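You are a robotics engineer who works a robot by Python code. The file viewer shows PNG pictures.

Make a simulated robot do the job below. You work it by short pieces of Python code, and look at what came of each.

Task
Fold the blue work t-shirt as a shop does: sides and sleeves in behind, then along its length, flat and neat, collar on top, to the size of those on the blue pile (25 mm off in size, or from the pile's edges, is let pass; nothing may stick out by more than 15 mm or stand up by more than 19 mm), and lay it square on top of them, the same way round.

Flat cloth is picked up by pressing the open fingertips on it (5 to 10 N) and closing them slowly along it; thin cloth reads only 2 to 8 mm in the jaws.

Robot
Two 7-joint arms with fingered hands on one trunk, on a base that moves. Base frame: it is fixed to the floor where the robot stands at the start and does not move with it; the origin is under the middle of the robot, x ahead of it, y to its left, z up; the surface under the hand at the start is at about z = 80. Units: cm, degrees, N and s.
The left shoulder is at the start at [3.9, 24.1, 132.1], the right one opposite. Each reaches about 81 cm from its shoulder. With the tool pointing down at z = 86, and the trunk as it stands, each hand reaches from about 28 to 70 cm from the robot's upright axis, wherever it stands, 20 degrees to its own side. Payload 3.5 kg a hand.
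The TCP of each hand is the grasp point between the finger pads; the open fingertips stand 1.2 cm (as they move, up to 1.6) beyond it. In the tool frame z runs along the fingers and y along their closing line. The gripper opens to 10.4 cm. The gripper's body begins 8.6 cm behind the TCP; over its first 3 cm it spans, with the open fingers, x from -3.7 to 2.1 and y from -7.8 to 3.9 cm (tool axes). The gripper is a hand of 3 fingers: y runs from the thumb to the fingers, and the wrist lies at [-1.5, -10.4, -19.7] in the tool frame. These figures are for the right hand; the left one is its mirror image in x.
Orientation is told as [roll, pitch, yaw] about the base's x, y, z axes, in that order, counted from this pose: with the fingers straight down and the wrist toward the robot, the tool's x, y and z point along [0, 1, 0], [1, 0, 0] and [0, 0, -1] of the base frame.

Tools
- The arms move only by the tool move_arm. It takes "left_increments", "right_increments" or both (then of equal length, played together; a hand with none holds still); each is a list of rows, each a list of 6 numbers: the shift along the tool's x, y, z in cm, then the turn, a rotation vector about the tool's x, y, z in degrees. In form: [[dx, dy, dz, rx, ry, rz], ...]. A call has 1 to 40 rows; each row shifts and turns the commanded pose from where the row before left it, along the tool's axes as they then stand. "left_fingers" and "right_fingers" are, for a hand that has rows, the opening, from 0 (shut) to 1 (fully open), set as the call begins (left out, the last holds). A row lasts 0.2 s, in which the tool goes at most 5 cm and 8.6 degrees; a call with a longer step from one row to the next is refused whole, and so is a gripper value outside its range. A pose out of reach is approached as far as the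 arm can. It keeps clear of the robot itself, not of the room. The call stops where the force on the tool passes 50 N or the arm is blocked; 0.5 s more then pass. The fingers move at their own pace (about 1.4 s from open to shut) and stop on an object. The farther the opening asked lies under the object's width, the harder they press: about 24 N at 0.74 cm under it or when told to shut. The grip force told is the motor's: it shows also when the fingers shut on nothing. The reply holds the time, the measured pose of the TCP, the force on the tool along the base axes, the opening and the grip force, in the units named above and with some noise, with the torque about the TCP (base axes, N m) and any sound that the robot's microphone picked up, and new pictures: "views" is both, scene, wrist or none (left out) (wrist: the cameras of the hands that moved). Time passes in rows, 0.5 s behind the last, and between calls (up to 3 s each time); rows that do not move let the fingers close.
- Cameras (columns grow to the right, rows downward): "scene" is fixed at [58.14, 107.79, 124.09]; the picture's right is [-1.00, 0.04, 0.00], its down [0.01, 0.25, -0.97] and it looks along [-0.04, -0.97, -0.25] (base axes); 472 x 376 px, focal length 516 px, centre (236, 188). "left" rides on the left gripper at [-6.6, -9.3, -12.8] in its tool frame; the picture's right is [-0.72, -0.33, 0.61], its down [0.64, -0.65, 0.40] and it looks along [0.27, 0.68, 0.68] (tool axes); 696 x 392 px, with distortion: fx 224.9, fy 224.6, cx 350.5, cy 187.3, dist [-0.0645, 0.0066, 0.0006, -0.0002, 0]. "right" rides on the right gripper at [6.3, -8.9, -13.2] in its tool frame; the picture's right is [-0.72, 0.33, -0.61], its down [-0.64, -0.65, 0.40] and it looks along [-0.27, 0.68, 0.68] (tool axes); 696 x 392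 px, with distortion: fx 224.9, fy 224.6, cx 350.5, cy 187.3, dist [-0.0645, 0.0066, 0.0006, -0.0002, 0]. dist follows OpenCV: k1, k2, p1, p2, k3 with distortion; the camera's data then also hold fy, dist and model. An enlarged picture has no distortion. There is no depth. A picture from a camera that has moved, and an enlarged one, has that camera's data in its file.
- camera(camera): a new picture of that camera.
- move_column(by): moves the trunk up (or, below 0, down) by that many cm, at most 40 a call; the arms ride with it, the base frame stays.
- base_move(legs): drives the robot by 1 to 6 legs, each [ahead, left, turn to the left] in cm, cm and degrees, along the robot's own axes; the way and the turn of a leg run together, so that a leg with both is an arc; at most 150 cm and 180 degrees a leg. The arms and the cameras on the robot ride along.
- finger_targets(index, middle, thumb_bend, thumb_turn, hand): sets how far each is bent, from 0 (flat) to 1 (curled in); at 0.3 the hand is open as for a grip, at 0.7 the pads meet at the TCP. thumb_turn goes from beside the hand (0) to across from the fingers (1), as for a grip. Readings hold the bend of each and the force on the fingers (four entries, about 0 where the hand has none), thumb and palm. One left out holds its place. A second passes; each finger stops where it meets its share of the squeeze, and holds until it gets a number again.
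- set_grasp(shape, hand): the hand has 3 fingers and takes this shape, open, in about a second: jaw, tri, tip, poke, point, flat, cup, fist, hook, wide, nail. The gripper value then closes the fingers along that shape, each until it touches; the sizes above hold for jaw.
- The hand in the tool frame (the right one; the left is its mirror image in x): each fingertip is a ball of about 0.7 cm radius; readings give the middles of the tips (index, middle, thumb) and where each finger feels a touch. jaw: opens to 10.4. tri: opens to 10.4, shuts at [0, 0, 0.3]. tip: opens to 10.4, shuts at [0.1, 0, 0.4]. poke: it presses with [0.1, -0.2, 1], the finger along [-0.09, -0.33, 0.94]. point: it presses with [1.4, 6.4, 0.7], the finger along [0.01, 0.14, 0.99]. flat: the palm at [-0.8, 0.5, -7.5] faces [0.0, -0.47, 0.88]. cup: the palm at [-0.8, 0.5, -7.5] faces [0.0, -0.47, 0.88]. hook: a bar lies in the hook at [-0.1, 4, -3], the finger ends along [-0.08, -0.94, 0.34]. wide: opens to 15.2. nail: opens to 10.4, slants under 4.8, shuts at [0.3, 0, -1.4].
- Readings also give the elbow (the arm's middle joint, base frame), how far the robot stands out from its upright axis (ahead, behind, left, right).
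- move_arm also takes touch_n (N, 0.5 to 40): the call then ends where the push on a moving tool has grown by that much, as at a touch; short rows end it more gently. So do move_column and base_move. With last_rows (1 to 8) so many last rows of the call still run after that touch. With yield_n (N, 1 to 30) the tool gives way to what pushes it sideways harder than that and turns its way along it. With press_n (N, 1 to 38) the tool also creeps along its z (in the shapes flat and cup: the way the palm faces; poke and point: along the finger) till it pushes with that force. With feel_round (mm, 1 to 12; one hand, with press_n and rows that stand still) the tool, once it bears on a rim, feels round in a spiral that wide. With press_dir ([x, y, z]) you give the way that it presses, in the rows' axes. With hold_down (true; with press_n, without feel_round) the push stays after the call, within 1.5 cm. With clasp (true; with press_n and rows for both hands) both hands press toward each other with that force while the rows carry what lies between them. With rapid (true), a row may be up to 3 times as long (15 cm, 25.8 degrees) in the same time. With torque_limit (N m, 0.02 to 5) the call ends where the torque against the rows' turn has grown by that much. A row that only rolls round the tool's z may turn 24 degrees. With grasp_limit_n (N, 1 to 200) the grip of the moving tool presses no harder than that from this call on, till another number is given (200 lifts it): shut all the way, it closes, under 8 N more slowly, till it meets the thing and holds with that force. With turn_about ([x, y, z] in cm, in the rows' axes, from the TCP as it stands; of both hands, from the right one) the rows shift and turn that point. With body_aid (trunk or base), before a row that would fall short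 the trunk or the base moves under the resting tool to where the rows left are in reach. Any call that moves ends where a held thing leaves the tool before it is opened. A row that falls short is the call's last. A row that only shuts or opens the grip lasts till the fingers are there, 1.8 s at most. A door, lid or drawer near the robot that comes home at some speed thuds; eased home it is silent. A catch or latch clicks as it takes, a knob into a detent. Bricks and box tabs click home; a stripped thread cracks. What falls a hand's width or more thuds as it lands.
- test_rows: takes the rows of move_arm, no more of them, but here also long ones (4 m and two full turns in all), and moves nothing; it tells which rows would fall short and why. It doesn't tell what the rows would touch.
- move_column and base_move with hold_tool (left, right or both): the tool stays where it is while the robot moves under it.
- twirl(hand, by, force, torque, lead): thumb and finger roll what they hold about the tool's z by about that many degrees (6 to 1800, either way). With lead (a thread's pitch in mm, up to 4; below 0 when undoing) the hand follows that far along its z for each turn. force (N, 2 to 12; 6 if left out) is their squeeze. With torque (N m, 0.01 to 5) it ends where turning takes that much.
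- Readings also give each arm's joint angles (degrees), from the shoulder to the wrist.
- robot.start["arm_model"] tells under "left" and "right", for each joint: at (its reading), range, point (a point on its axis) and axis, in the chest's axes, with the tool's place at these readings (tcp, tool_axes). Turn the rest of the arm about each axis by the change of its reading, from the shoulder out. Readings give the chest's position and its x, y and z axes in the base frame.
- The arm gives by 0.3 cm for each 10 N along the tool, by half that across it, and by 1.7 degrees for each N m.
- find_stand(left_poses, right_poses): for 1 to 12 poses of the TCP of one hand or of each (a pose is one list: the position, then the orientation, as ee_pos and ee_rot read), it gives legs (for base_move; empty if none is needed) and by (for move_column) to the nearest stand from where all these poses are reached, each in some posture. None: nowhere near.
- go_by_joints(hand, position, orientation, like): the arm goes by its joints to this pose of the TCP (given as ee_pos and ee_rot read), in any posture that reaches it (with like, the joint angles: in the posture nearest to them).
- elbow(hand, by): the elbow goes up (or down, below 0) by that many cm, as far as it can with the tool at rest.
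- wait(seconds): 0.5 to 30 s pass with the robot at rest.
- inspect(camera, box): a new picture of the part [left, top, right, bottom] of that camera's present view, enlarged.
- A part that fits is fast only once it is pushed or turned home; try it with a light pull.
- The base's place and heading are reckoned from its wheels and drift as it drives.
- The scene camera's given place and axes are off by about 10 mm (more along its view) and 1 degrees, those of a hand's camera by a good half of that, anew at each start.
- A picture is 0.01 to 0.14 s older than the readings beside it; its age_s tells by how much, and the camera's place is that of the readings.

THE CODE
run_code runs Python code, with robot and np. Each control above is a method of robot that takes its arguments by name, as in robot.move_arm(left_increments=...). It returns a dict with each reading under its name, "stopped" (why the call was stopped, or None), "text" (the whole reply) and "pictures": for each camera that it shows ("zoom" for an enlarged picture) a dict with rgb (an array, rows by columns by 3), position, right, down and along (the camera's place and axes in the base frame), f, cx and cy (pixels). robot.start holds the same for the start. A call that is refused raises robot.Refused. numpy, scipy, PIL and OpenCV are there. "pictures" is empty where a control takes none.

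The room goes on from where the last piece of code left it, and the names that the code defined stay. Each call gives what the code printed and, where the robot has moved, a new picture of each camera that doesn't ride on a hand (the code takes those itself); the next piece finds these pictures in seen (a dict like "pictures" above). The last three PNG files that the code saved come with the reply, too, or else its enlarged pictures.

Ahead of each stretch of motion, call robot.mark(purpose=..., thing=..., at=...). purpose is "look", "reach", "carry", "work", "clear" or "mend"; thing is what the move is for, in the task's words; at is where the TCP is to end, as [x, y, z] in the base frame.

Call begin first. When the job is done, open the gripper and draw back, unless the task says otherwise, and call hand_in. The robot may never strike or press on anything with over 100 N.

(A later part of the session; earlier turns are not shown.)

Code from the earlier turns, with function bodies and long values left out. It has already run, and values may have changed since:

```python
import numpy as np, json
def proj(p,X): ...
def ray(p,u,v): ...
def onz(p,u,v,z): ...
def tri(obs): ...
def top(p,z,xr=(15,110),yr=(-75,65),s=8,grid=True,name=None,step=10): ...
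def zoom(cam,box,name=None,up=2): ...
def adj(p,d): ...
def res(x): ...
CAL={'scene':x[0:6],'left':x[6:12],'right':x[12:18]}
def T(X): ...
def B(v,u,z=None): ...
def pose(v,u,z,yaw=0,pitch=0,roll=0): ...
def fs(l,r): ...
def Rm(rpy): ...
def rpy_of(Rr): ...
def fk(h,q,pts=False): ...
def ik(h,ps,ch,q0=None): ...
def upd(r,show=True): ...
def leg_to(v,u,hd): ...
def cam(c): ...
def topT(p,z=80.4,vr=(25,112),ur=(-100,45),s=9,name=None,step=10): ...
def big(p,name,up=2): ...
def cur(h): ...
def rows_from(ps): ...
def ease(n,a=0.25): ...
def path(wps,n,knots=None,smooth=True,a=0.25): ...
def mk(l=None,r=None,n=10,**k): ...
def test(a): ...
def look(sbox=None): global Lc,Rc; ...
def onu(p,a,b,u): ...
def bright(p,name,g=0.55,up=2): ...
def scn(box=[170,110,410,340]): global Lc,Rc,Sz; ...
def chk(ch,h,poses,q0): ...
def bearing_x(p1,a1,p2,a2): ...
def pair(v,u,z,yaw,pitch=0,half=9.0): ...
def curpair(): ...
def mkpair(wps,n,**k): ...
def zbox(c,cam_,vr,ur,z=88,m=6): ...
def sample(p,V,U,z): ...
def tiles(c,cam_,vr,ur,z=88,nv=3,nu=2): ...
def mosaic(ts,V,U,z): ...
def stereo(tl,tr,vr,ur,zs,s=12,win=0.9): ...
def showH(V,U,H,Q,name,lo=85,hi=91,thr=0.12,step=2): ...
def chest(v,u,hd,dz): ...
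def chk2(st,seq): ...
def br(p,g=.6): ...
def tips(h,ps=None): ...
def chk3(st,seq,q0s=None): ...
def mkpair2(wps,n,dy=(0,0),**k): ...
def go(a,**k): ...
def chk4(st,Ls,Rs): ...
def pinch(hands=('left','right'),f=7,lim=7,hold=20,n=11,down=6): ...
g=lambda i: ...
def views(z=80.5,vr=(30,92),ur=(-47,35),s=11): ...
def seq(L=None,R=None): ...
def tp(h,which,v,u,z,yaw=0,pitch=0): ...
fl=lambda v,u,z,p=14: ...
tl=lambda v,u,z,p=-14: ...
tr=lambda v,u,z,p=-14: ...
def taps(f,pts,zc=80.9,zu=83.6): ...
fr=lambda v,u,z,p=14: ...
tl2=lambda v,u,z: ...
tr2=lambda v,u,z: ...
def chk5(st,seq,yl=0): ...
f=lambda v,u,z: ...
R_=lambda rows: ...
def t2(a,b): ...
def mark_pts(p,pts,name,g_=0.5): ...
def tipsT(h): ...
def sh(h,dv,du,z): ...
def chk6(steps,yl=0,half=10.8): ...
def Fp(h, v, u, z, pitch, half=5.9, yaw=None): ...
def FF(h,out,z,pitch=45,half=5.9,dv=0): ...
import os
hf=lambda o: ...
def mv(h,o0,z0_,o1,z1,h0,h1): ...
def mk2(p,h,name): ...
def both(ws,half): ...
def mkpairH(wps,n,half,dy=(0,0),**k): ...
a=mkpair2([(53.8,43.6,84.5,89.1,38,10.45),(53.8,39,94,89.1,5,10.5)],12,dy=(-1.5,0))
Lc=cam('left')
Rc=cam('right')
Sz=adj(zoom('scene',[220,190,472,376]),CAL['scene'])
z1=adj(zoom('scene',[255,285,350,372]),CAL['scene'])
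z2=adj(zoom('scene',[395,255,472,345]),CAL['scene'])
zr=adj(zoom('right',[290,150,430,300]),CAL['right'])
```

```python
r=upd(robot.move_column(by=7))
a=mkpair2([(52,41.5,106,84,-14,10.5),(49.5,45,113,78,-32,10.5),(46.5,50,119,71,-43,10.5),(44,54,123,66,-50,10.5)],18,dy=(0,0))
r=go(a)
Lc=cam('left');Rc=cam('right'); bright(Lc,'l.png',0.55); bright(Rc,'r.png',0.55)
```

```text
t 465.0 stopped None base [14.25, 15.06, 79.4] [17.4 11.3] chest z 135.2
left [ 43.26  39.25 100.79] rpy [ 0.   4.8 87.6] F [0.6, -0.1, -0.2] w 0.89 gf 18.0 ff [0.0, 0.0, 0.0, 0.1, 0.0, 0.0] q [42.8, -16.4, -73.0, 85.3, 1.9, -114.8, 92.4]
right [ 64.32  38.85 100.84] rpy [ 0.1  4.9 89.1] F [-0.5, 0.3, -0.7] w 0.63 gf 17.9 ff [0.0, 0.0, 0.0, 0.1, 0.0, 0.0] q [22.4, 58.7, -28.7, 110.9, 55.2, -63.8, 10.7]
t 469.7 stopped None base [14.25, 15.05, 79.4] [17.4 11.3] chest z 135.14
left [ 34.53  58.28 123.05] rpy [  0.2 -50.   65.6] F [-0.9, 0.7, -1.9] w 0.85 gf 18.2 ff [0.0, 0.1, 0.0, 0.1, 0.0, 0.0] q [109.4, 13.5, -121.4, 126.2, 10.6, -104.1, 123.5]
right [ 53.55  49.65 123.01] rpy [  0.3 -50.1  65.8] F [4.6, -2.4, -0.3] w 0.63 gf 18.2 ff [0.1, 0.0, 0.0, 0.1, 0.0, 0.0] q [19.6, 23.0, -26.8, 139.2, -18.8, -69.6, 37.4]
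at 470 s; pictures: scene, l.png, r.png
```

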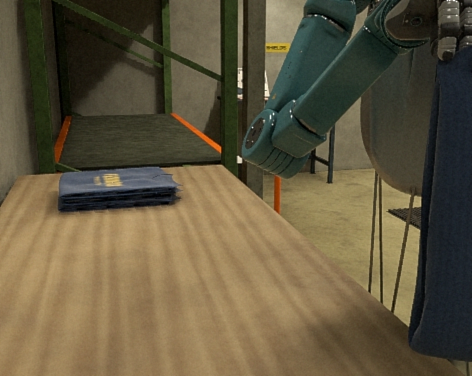

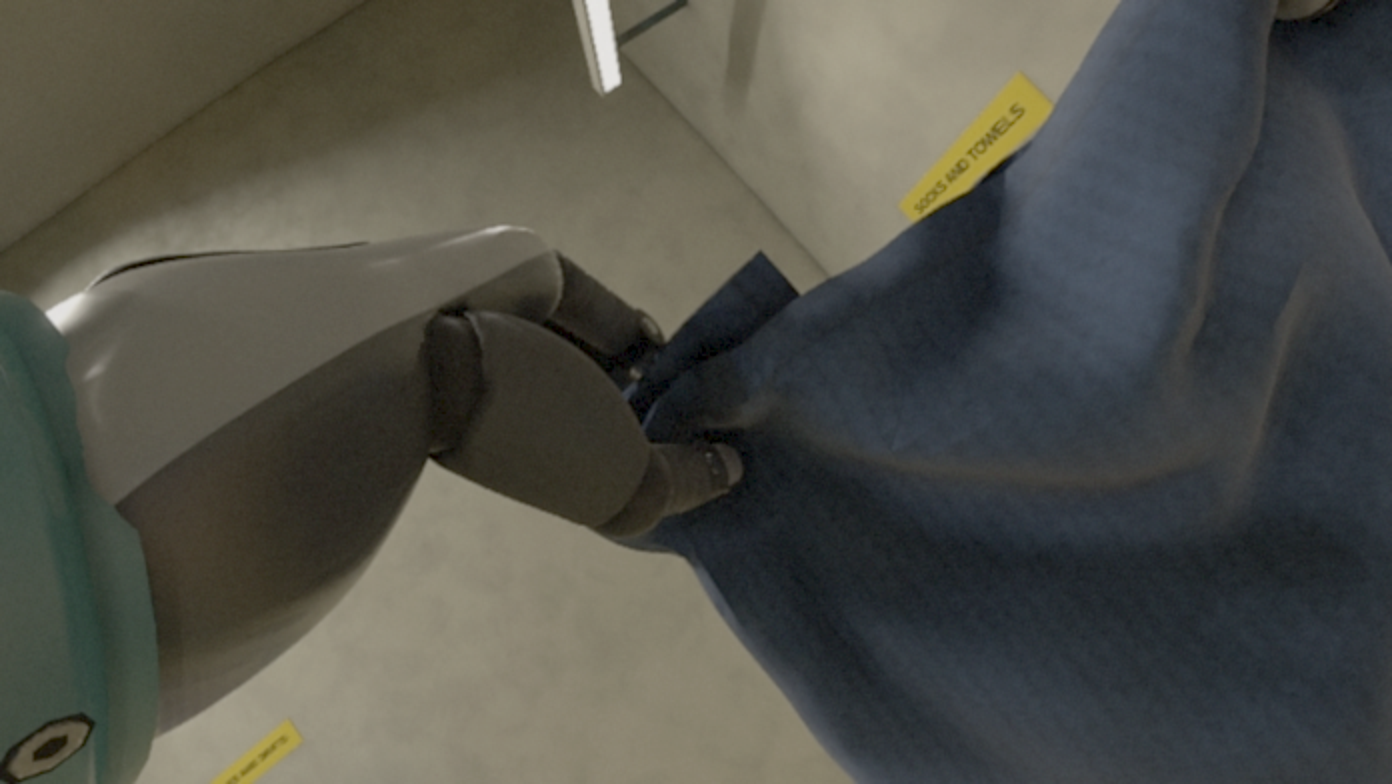

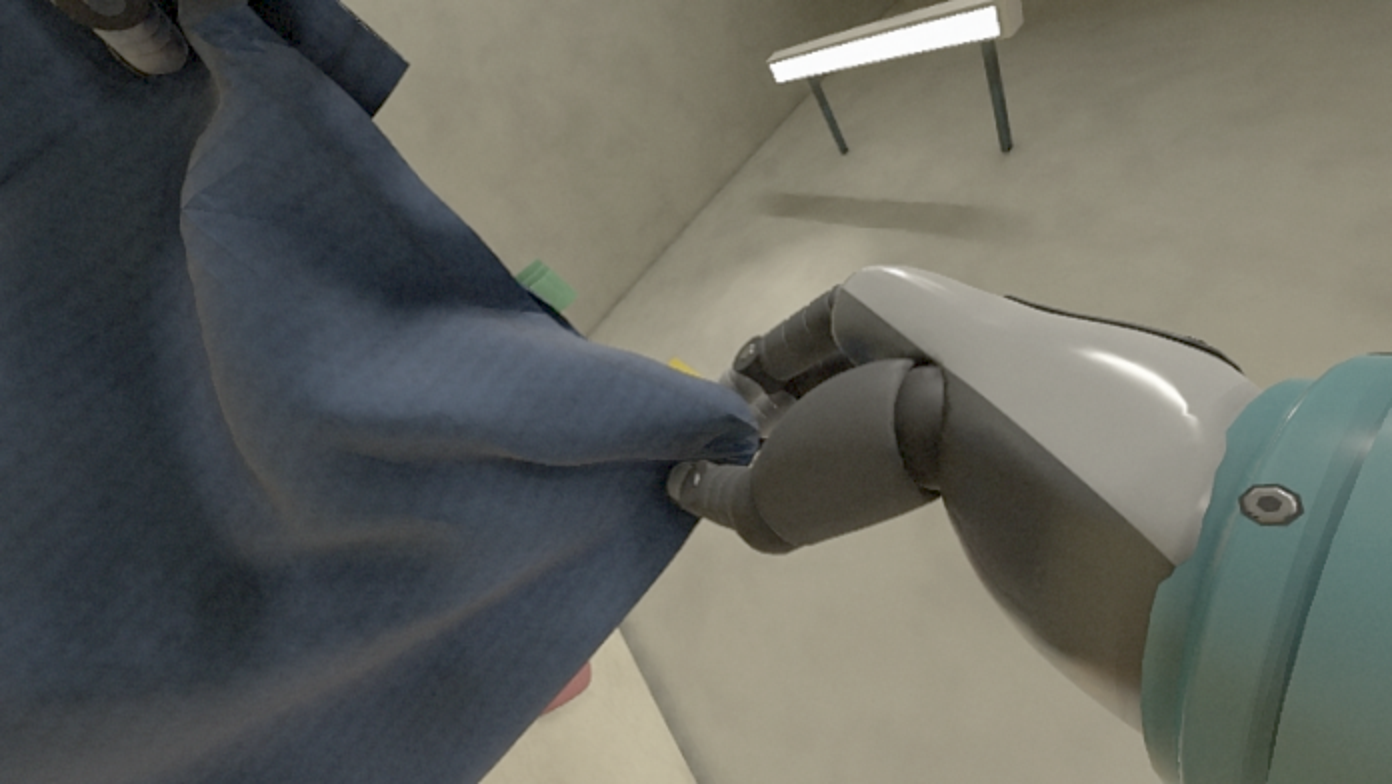

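```python
robot.mark(purpose='carry',thing='the folded blue t-shirt to the blue pile',at=B(68,-77,123).tolist())
l1=leg_to(15.8,-6,0)
# second leg, along the robot's axes after the turn
l2=[16.8-15.8,-67.0+6,0.0]
print(l1,l2)
r=upd(robot.base_move(legs=[l1,l2]))
Lc=cam('left');Rc=cam('right'); bright(Lc,'l.png',0.55); bright(Rc,'r.png',0.55)
Sz=adj(zoom('scene',[30,40,250,235]),CAL['scene']); bright(Sz,'s.png',0.55,2)
```

```text
[-11.351647846290104, -14.46550090019524, -65.93908769737695] [1.0, -61.0, 0.0]
t 476.5 stopped None base [33.94, -58.96, 15.2] [ 19.3 -65.2] chest z 135.14
left [ 68.57 -60.31 123.03] rpy [  0.2 -50.    1.4] F [0.5, 1.1, -1.4] w 0.85 gf 18.3 ff [0.1, 0.0, 0.0, 0.0, 0.0, 0.1] q [109.4, 13.4, -121.4, 126.2, 10.6, -104.2, 123.5]
right [ 69.01 -81.26 123.05] rpy [ -0.3 -49.8   1.6] F [-0.1, -5.1, 0.2] w 0.67 gf 17.9 ff [0.0, 0.0, 0.1, 0.0, 0.1, 0.0] q [19.9, 22.8, -27.0, 139.3, -18.9, -70.4, 36.9]
at 478 s; pictures: scene, l.png, r.png, s.png
```

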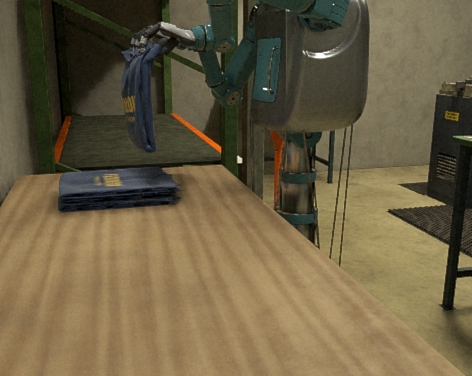

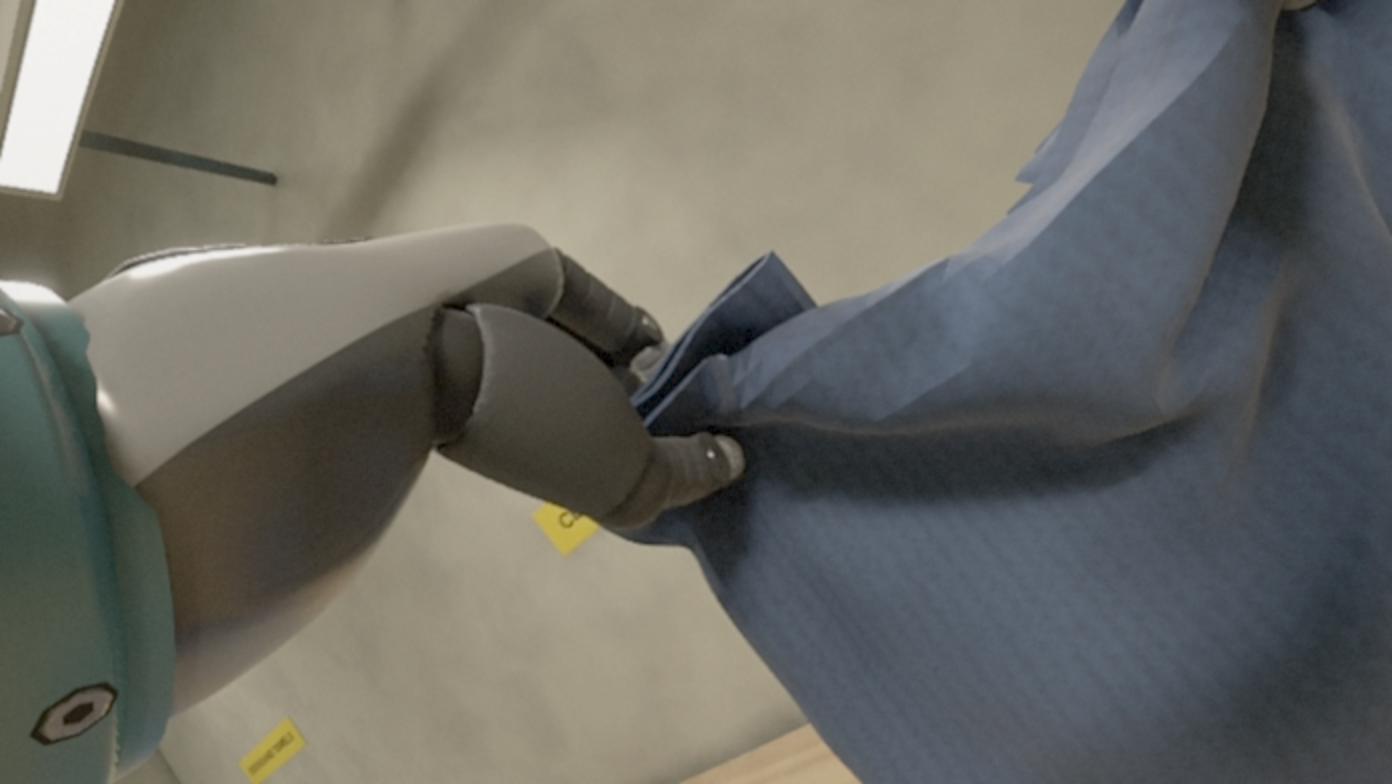

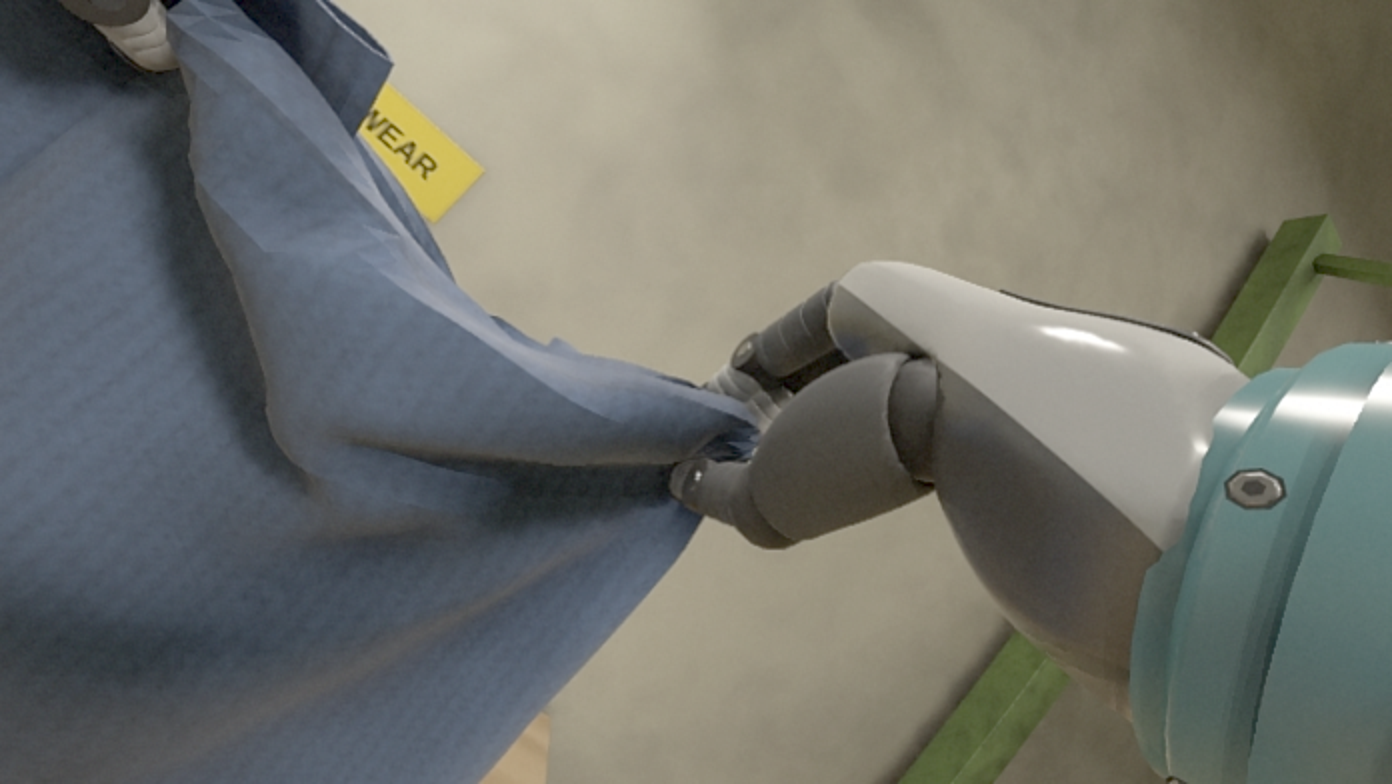

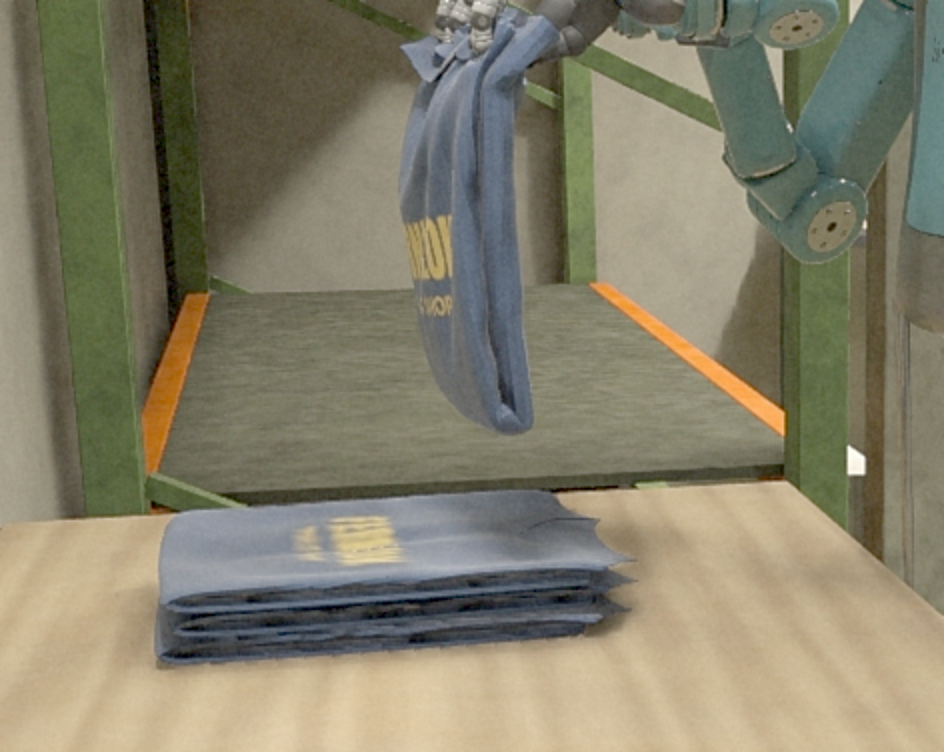

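```python
print('table far right corner',T(onz(Rc,549/2,712/2,80.1)).round(1),T(onz(Rc,547/2,780/2,80.1)).round(1))
print('far edge L',T(onz(Lc,685/2,780/2,80.1)).round(1),T(onz(Lc,808/2,724/2,80.1)).round(1))
def camat(c,ps):
    p0=Lc if c=='left' else Rc; c0=cur(c); M0=Rm(c0[3:]); M1=Rm(ps[3:]); D=M1@M0.T
    q=dict(p0); q['position']=np.array(ps[:3])+D@(p0['position']-np.array(c0[:3]))
    for k in ['right','down','along']: q[k]=D@p0[k]
    return q
for v,z,pt in [(78,123,-10),(78,123,-25),(84,122,-20),(84,122,-30),(88,121,-35)]:
    Lp,Rp=pair(v,-67,z,1.5,pt,10.8); print(v,z,pt)
    for c,ps in [('left',Lp),('right',Rp)]:
        q=camat(c,ps)
        print('  ',c,[np.round(proj(q,B(vv,uu,85.4))).tolist() for vv in (62,72,82) for uu in (-53,-81)])
Sz=adj(zoom('scene',[95,5,215,160]),CAL['scene']); bright(Sz,'s.png',0.5,2)
```

```text
table far right corner [ 111.8 -106.1   80.1] [ 101.7 -106.7   80.1]
far edge L [111.7  -1.5  80.1] [111.4 -27.3  80.1]
78 123 -10
   left [[543.0, 444.0], [nan, nan], [496.0, 361.0], [680.0, 267.0], [462.0, 302.0], [606.0, 216.0]]
   right [[nan, nan], [137.0, 446.0], [16.0, 256.0], [192.0, 362.0], [93.0, 210.0], [230.0, 304.0]]
78 123 -25
   left [[nan, nan], [nan, nan], [539.0, 442.0], [nan, nan], [497.0, 359.0], [682.0, 264.0]]
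   right [[nan, nan], [nan, nan], [nan, nan], [145.0, 446.0], [18.0, 256.0], [195.0, 362.0]]
84 122 -20
   left [[nan, nan], [nan, nan], [555.0, 475.0], [nan, nan], [503.0, 377.0], [711.0, 278.0]]
   right [[nan, nan], [nan, nan], [nan, nan], [123.0, 480.0], [-13.0, 267.0], [185.0, 379.0]]
84 122 -30
   left [[nan, nan], [nan, nan], [nan, nan], [nan, nan], [532.0, 432.0], [nan, nan]]
   right [[nan, nan], [nan, nan], [nan, nan], [nan, nan], [nan, nan], [154.0, 436.0]]
88 121 -35
   left [[nan, nan], [nan, nan], [nan, nan], [nan, nan], [575.0, 526.0], [nan, nan]]
   right [[nan, nan], [nan, nan], [nan, nan], [nan, nan], [nan, nan], [99.0, 539.0]]
at 478 s; pictures: s.png
```

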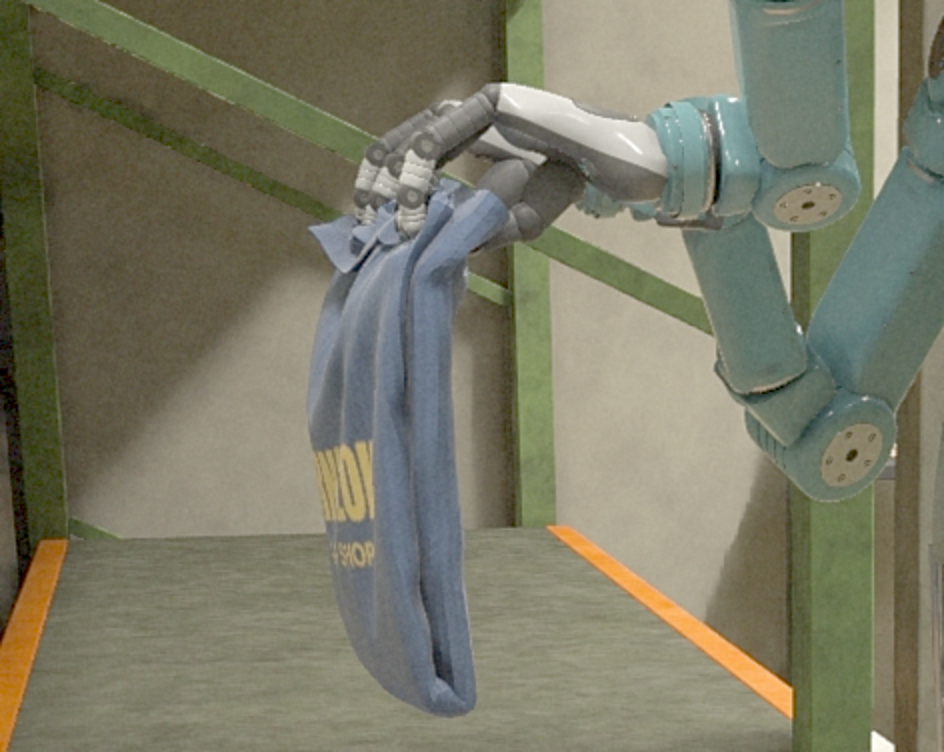

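```python
Pz=adj(zoom('scene',[10,140,230,225]),CAL['scene']); bright(Pz,'a.png',0.55,2)
P2=adj(zoom('scene',[50,155,130,220]),CAL['scene']); bright(P2,'b.png',0.5,2)
P3=adj(zoom('scene',[115,155,195,220]),CAL['scene']); bright(P3,'c.png',0.5,2)
```

```text
at 478 s; pictures: a.png, b.png, c.png
```

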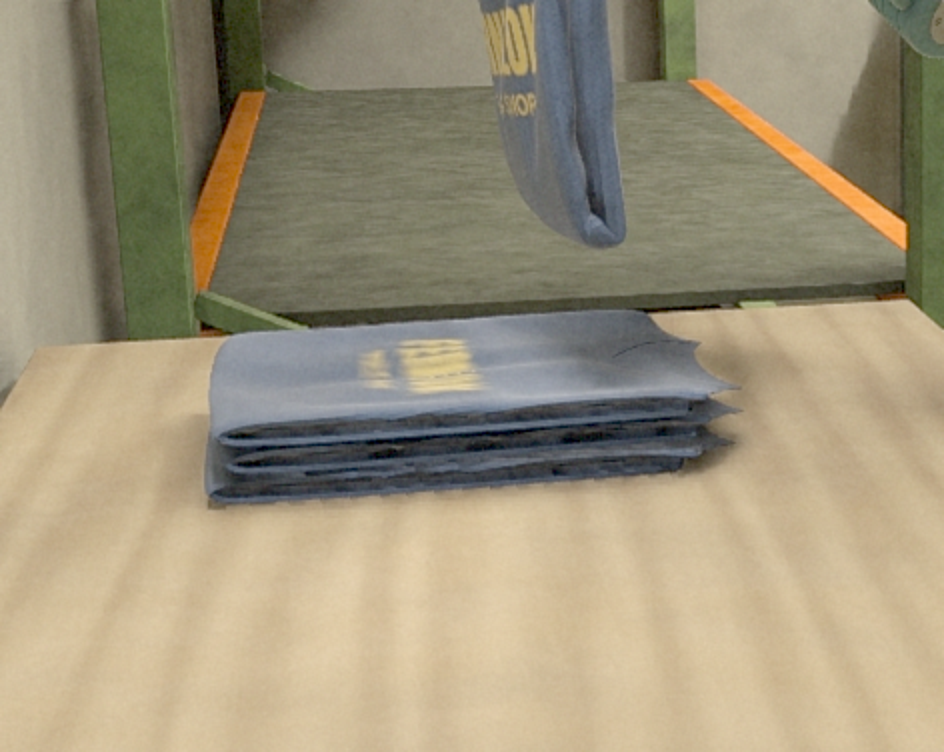

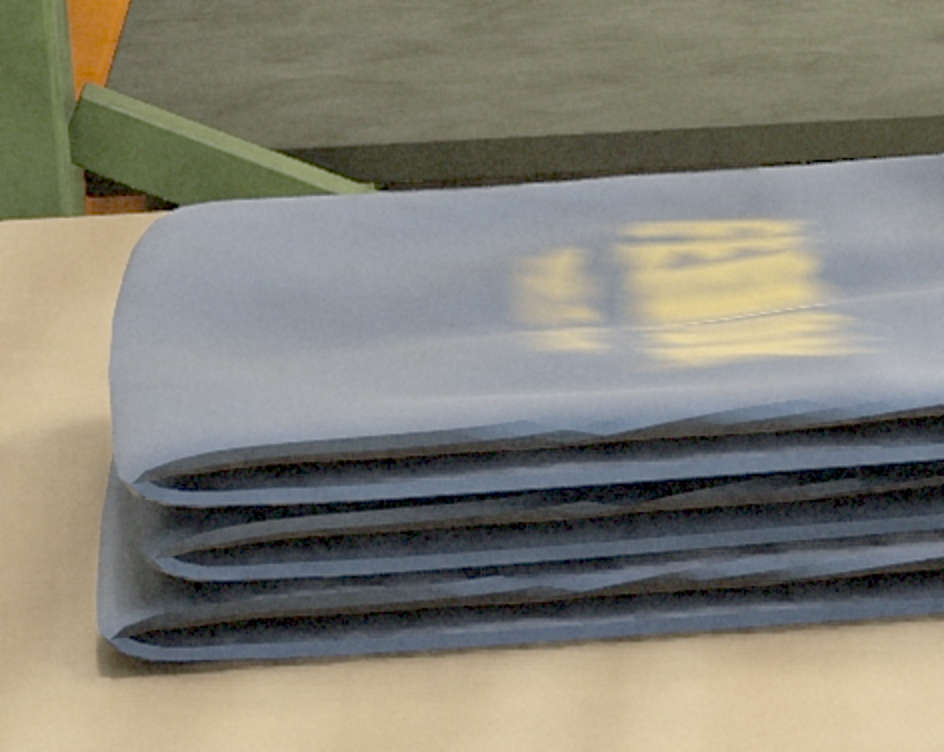

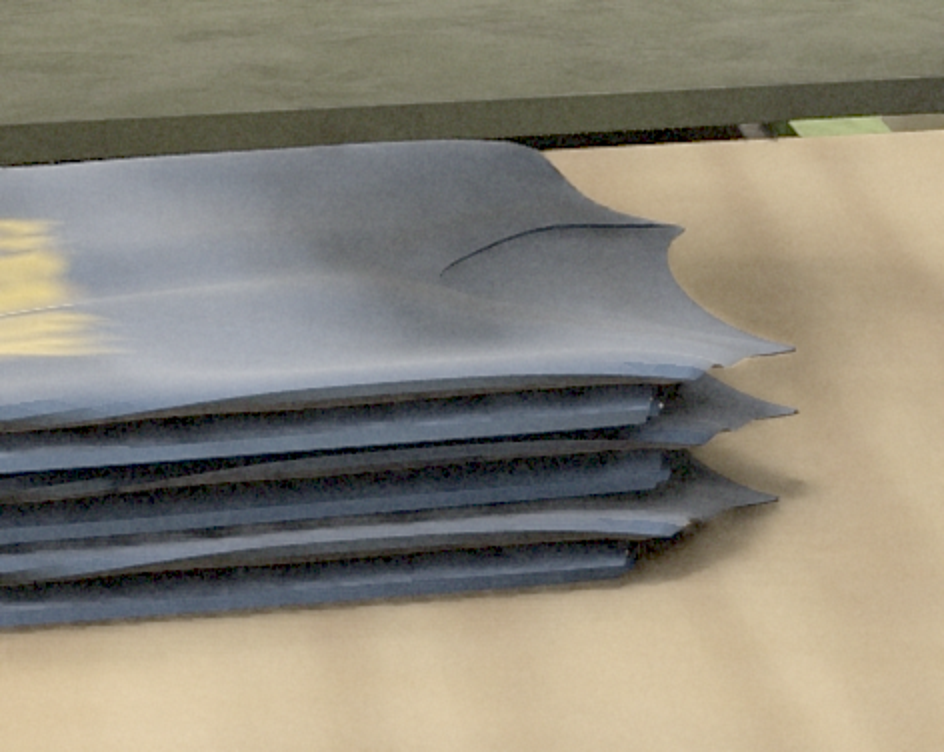

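```python
print('table corners',T(onz(Pz,35/2,347/2,80.1)).round(1),T(onz(Pz,905/2,299/2,80.1)).round(1))
for k,p,px,z in [('bottom far',P2,(160,663),80.1),('bottom hem',P3,(622,586),80.1),('bottom apex',P2,(100,630),80.8),('top apex',P2,(118,475),84.6),('top shoulder L',P3,(705,372),85.2),('top tip L',P3,(795,350),85.1),('top tip R',P3,(684,229),85.1),('top shoulder R',P3,(540,150),85.2),('far right',P2,(170,210),85.2)]:
    print(k,T(onz(p,px[0]/2,px[1]/2,z)).round(1))
# hands in the scene picture
off=np.array([1.7,-0.5,0])
pts=[(B(*(t-off)),c) for h,c in [('left','red'),('right','lime')] for t in tipsT(h)]
H=adj(zoom('scene',[118,15,188,75]),CAL['scene']); mark_pts(H,pts,'a.png',0.5)
print('fold bottom',onu(Pz,603/2,248/2,-57.0))
```

```text
table corners [ 110.1 -106.6   80.1] [  34.2 -107.    80.1]
bottom far [ 92.3 -56.5  80.1]
bottom hem [ 62.8 -55.6  80.1]
bottom apex [ 93.6 -57.4  80.8]
top apex [ 92.9 -57.6  84.6]
top shoulder L [ 60.3 -57.   85.2]
top tip L [ 57.6 -59.   85.1]
top tip R [ 58.4 -73.2  85.1]
top shoulder R [ 61.1 -83.9  85.2]
far right [ 92.9 -84.   85.2]
fold bottom [ 67.13085098 -57.          95.89344893]
at 478 s; pictures: a.png
```

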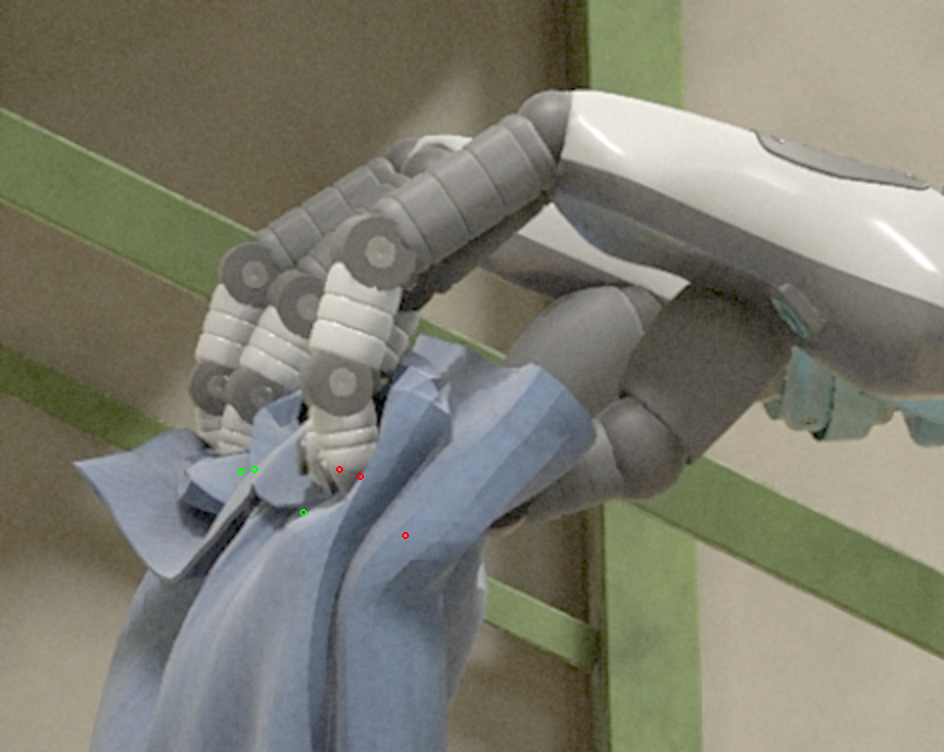

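```python
robot.mark(purpose='carry',thing='the folded blue t-shirt onto the blue pile',at=B(80,-79.5,122).tolist())
a=mkpair2([(80,-68.6,121.5,1.0,-12,10.95)],12)
r=go(a)
Lc=cam('left');Rc=cam('right'); bright(Lc,'l.png',0.55); bright(Rc,'r.png',0.55)
Sz=adj(zoom('scene',[40,10,230,225]),CAL['scene']); bright(Sz,'s.png',0.5,2)
```

```text
t 481.8 stopped None base [33.95, -59.01, 15.2] [ 19.3 -65.3] chest z 135.1
left [ 79.84 -57.71 121.46] rpy [  0.2 -12.2   1. ] F [-0.7, 0.4, -0.4] w 0.85 gf 17.7 ff [0.0, 0.1, 0.1, 0.0, 0.1, 0.0] q [111.9, 18.2, -111.2, 86.9, 59.6, -60.8, 81.7]
right [ 80.29 -79.55 121.5 ] rpy [  0.  -12.1   1.1] F [-0.1, -2.1, -0.3] w 0.63 gf 18.1 ff [0.0, 0.0, 0.0, 0.0, 0.1, 0.1] q [57.1, 12.1, -26.4, 94.8, 13.0, -94.6, 27.2]
at 483 s; pictures: scene, l.png, r.png, s.png
```

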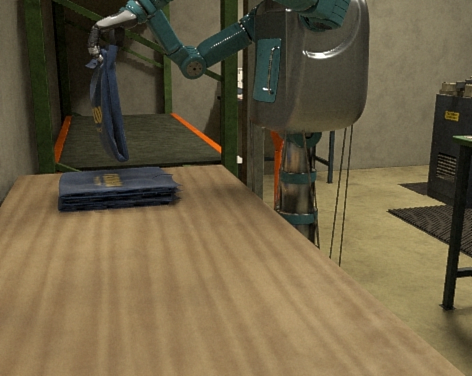

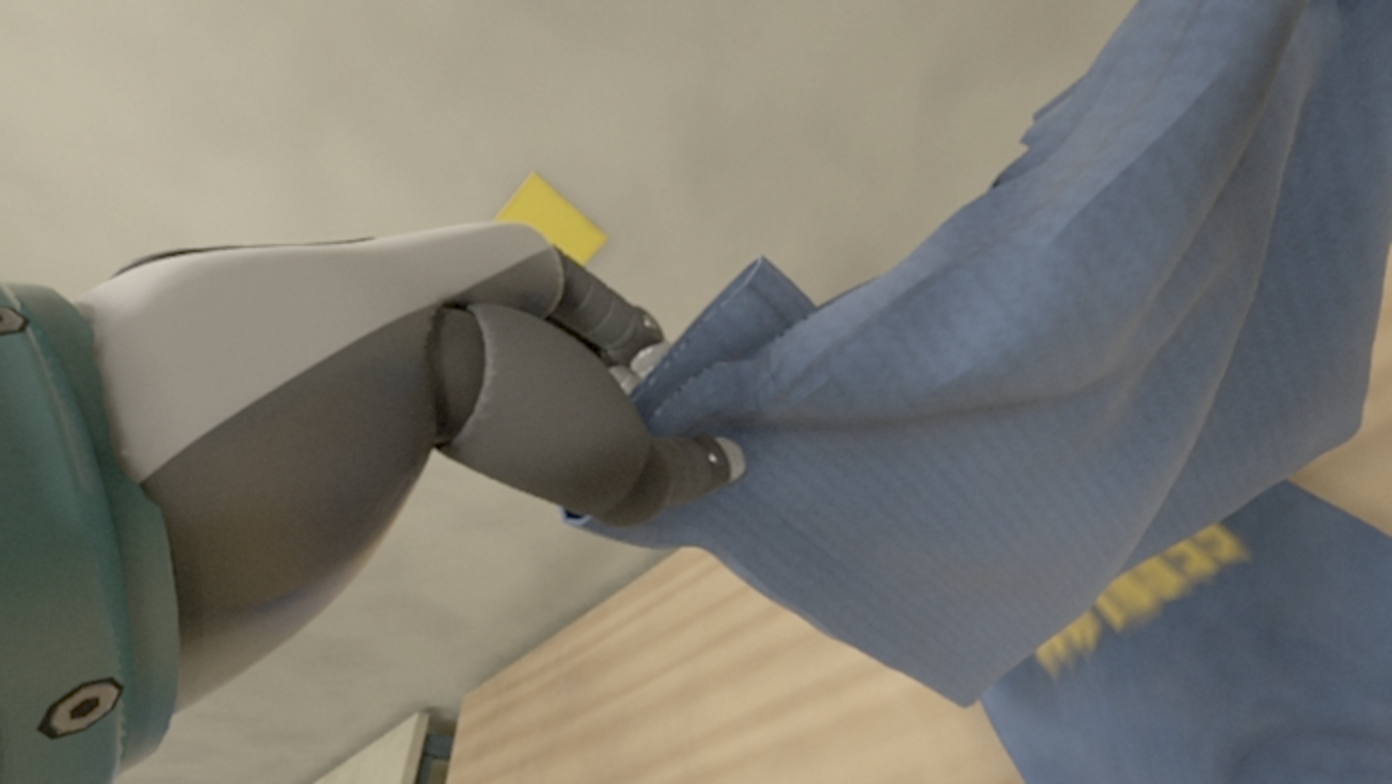

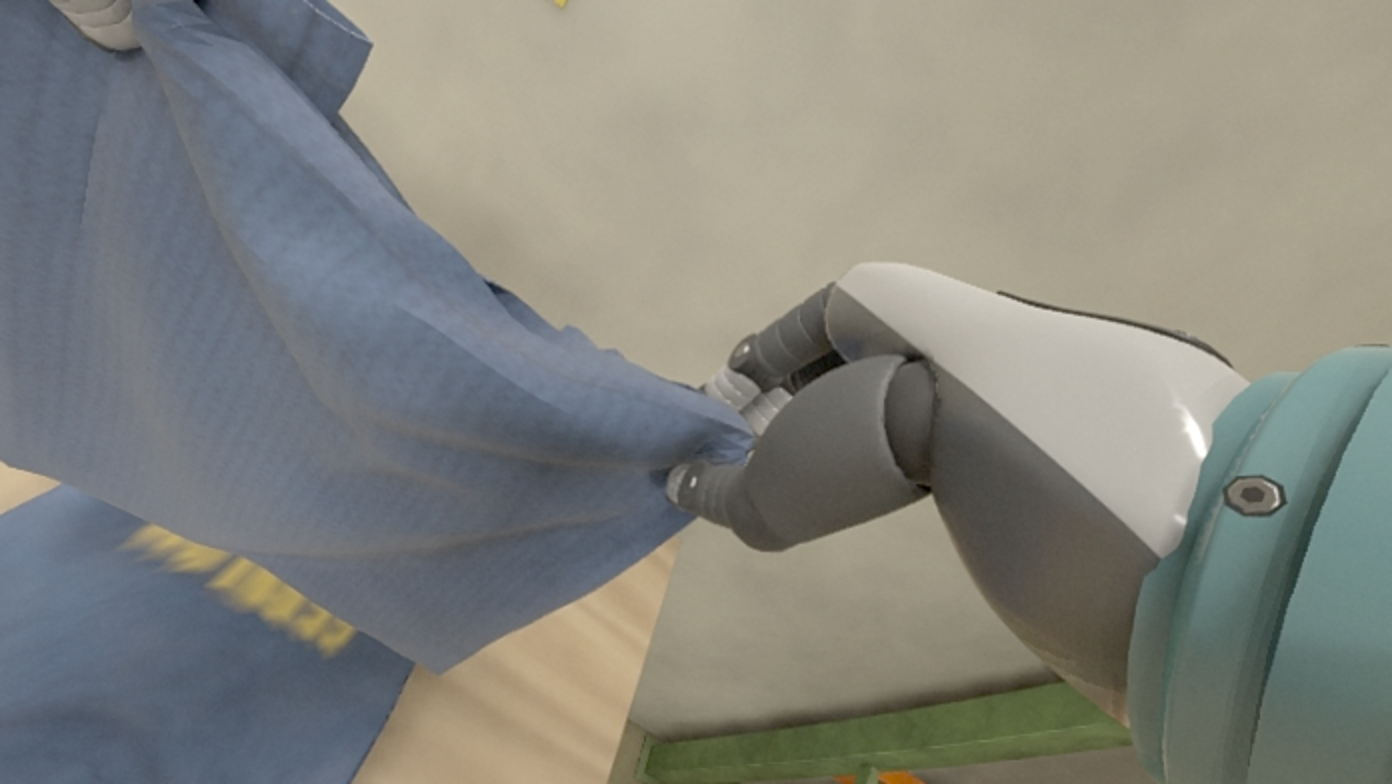

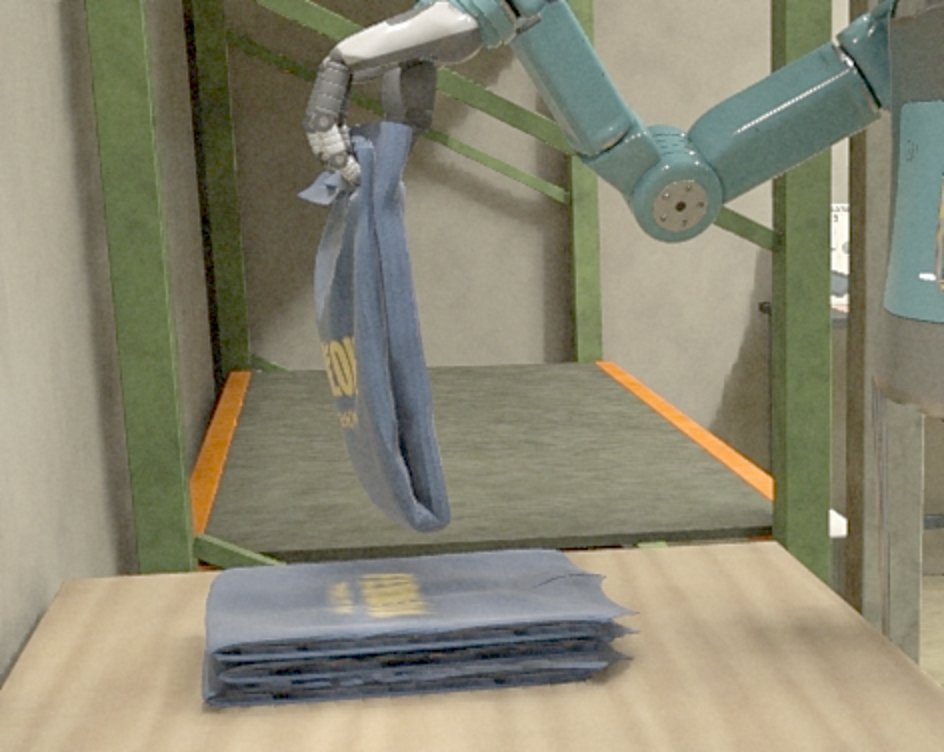

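```python
for z in [85.2]:
    print('L cam left',[T(onz(Lc,x/2,y/2,z)).round(1) for x,y in [(983,700),(1022,780)]],'right',[T(onz(Lc,x/2,y/2,z)).round(1) for x,y in [(1290,481),(1390,535)]])
    print('R cam left',[T(onz(Rc,x/2,y/2,z)).round(1) for x,y in [(62,484),(2,512)]],'right',[T(onz(Rc,x/2,y/2,z)).round(1) for x,y in [(414,665),(355,780)]])
print('table end',[T(onz(Rc,x/2,y/2,80.1)).round(1) for x,y in [(680,545),(607,778)]])
print('fold right corner',t2((1360,428),(440,674)))
print('fold left',[T(onz(Lc,970/2,705/2,z)).round(1) for z in (92,93,94)], onu(Sz,432/2,531/2,-54.5))
views(85.2,(58,100),(-90,-45),14); os.remove('b.png')
```

```text
L cam left [array([ 76.8, -54.8,  85.2]), array([ 71.5, -54.3,  85.2])] right [array([ 79.5, -81.9,  85.2]), array([ 74.5, -82.5,  85.2])]
R cam left [array([ 77.4, -54.6,  85.2]), array([ 74.7, -54.2,  85.2])] right [array([ 79.5, -81.7,  85.2]), array([ 71.7, -82.7,  85.2])]
table end [array([ 110.3, -106.6,   80.1]), array([  80.1, -106.1,   80.1])]
fold right corner (array([ 76.8, -81.3,  97.8]), [[0.3, 0.2], [0.1, -0.2]])
fold left [array([ 75.6, -55.2,  92. ]), array([ 75.4, -55.4,  93. ]), array([ 75.2, -55.6,  94. ])] [ 74.94851624 -54.5         94.13624725]
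at 483 s; pictures: a.png
```

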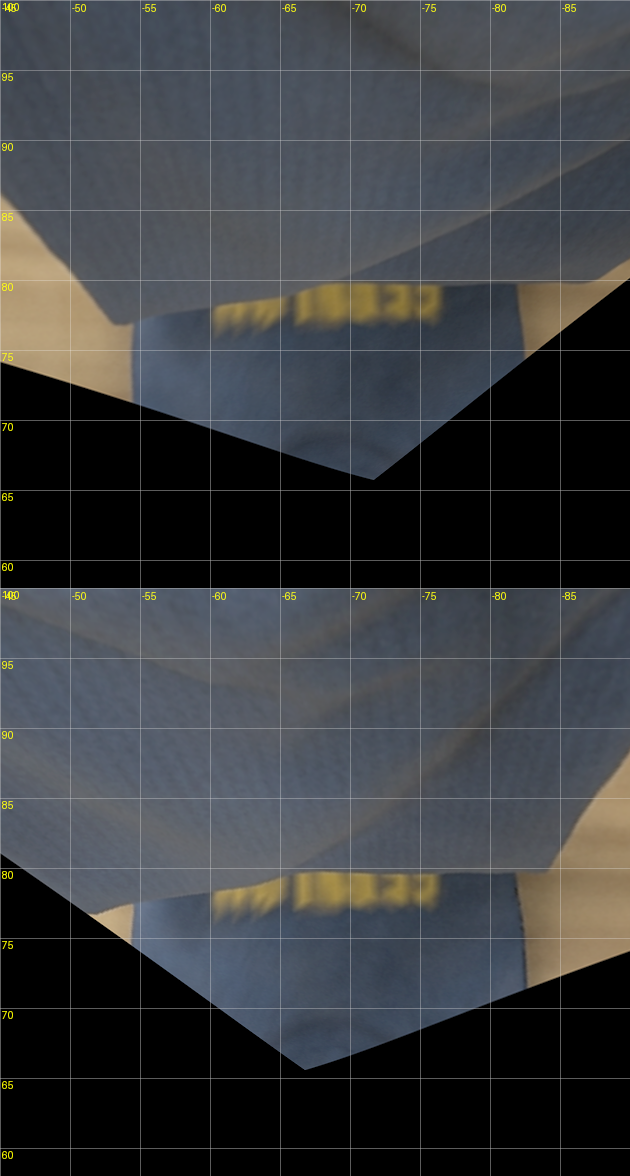

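```python
HF=10.95
robot.mark(purpose='carry',thing='the folded blue t-shirt onto the blue pile',at=B(67.2,-79.5,89.3).tolist())
a=mkpair2([(90,-68.0,120,1.2,-40,HF),(96.3,-67.6,116.0,1.2,-56,HF)],14)
r=go(a)
if r is not None:
    r=upd(robot.wait(seconds=1.0),False)
    Sz=adj(zoom('scene',[20,20,220,225]),CAL['scene']); bright(Sz,'s.png',0.5,2)
    print(onu(Sz,0,0,-54.5))
```

```text
t 486.0 stopped None base [33.95, -59.01, 15.2] [ 19.3 -65.3] chest z 135.19
left [ 95.96 -56.63 115.99] rpy [  0.  -55.8   1.1] F [0.3, 1.5, -1.5] w 0.85 gf 17.9 ff [0.0, 0.0, 0.0, 0.1, 0.0, 0.0] q [83.5, 2.1, -116.2, 42.4, -16.0, -46.3, 127.8]
right [ 96.49 -78.57 116.02] rpy [ -0.2 -55.7   1.3] F [0.2, -5.9, 0.8] w 0.63 gf 17.8 ff [0.1, 0.0, 0.1, 0.1, 0.0, 0.0] q [49.9, 0.3, -19.3, 53.7, -53.7, -17.2, 66.4]
[102.99058261 -54.5        131.37542089]
at 487 s; pictures: scene, s.png
```

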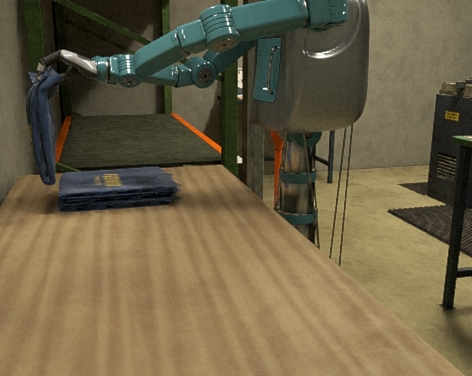

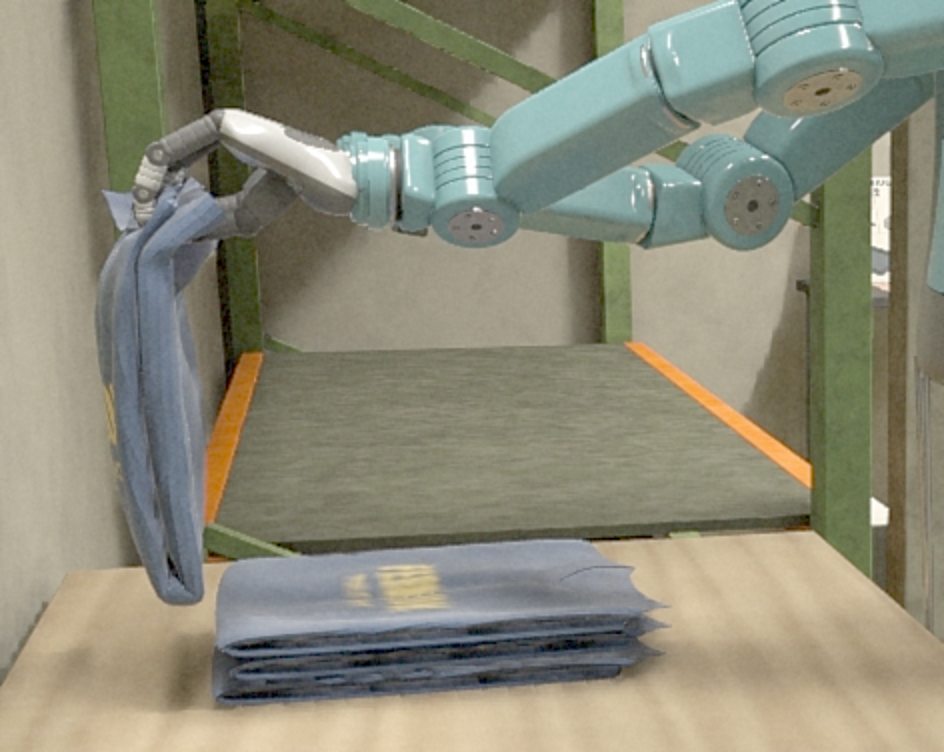

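```python
W=[(96.3,-67.6,111.6,1.2,-55,HF),(92.5,-67.7,109.6,1.2,-53,HF),(86,-67.9,104.8,1.2,-52,HF),(80,-68.1,99.0,1.2,-51,HF),(75,-68.3,94.0,1.2,-51,HF),(71.5,-68.45,90.9,1.2,-52,HF),(69.3,-68.55,89.6,1.2,-52,HF)]
a=mkpair2(W,26,a=0.15)
r=go(a)
Lc=cam('left');Rc=cam('right'); bright(Lc,'l.png',0.55); bright(Rc,'r.png',0.55)
Sz=adj(zoom('scene',[48,115,198,235]),CAL['scene']); bright(Sz,'s.png',0.5,2)
```

```text
t 492.9 stopped None base [33.95, -59.01, 15.2] [ 19.3 -65.3] chest z 135.15
left [ 69.12 -57.75  89.59] rpy [ -0.5 -52.1   1.5] F [1.1, 1.3, -1.2] w 0.85 gf 18.4 ff [0.0, 0.0, 0.0, 0.1, 0.0, 0.0] q [48.6, 11.4, -117.8, 69.7, -42.5, -85.4, 132.0]
right [ 69.58 -79.38  89.43] rpy [ -0.1 -52.1   1.2] F [1.1, -5.2, 0.7] w 0.63 gf 17.8 ff [0.0, 0.1, 0.0, 0.1, 0.0, 0.0] q [6.4, 17.2, -43.1, 77.0, -97.1, -42.4, 121.1]
at 493 s; pictures: scene, l.png, r.png, s.png
```

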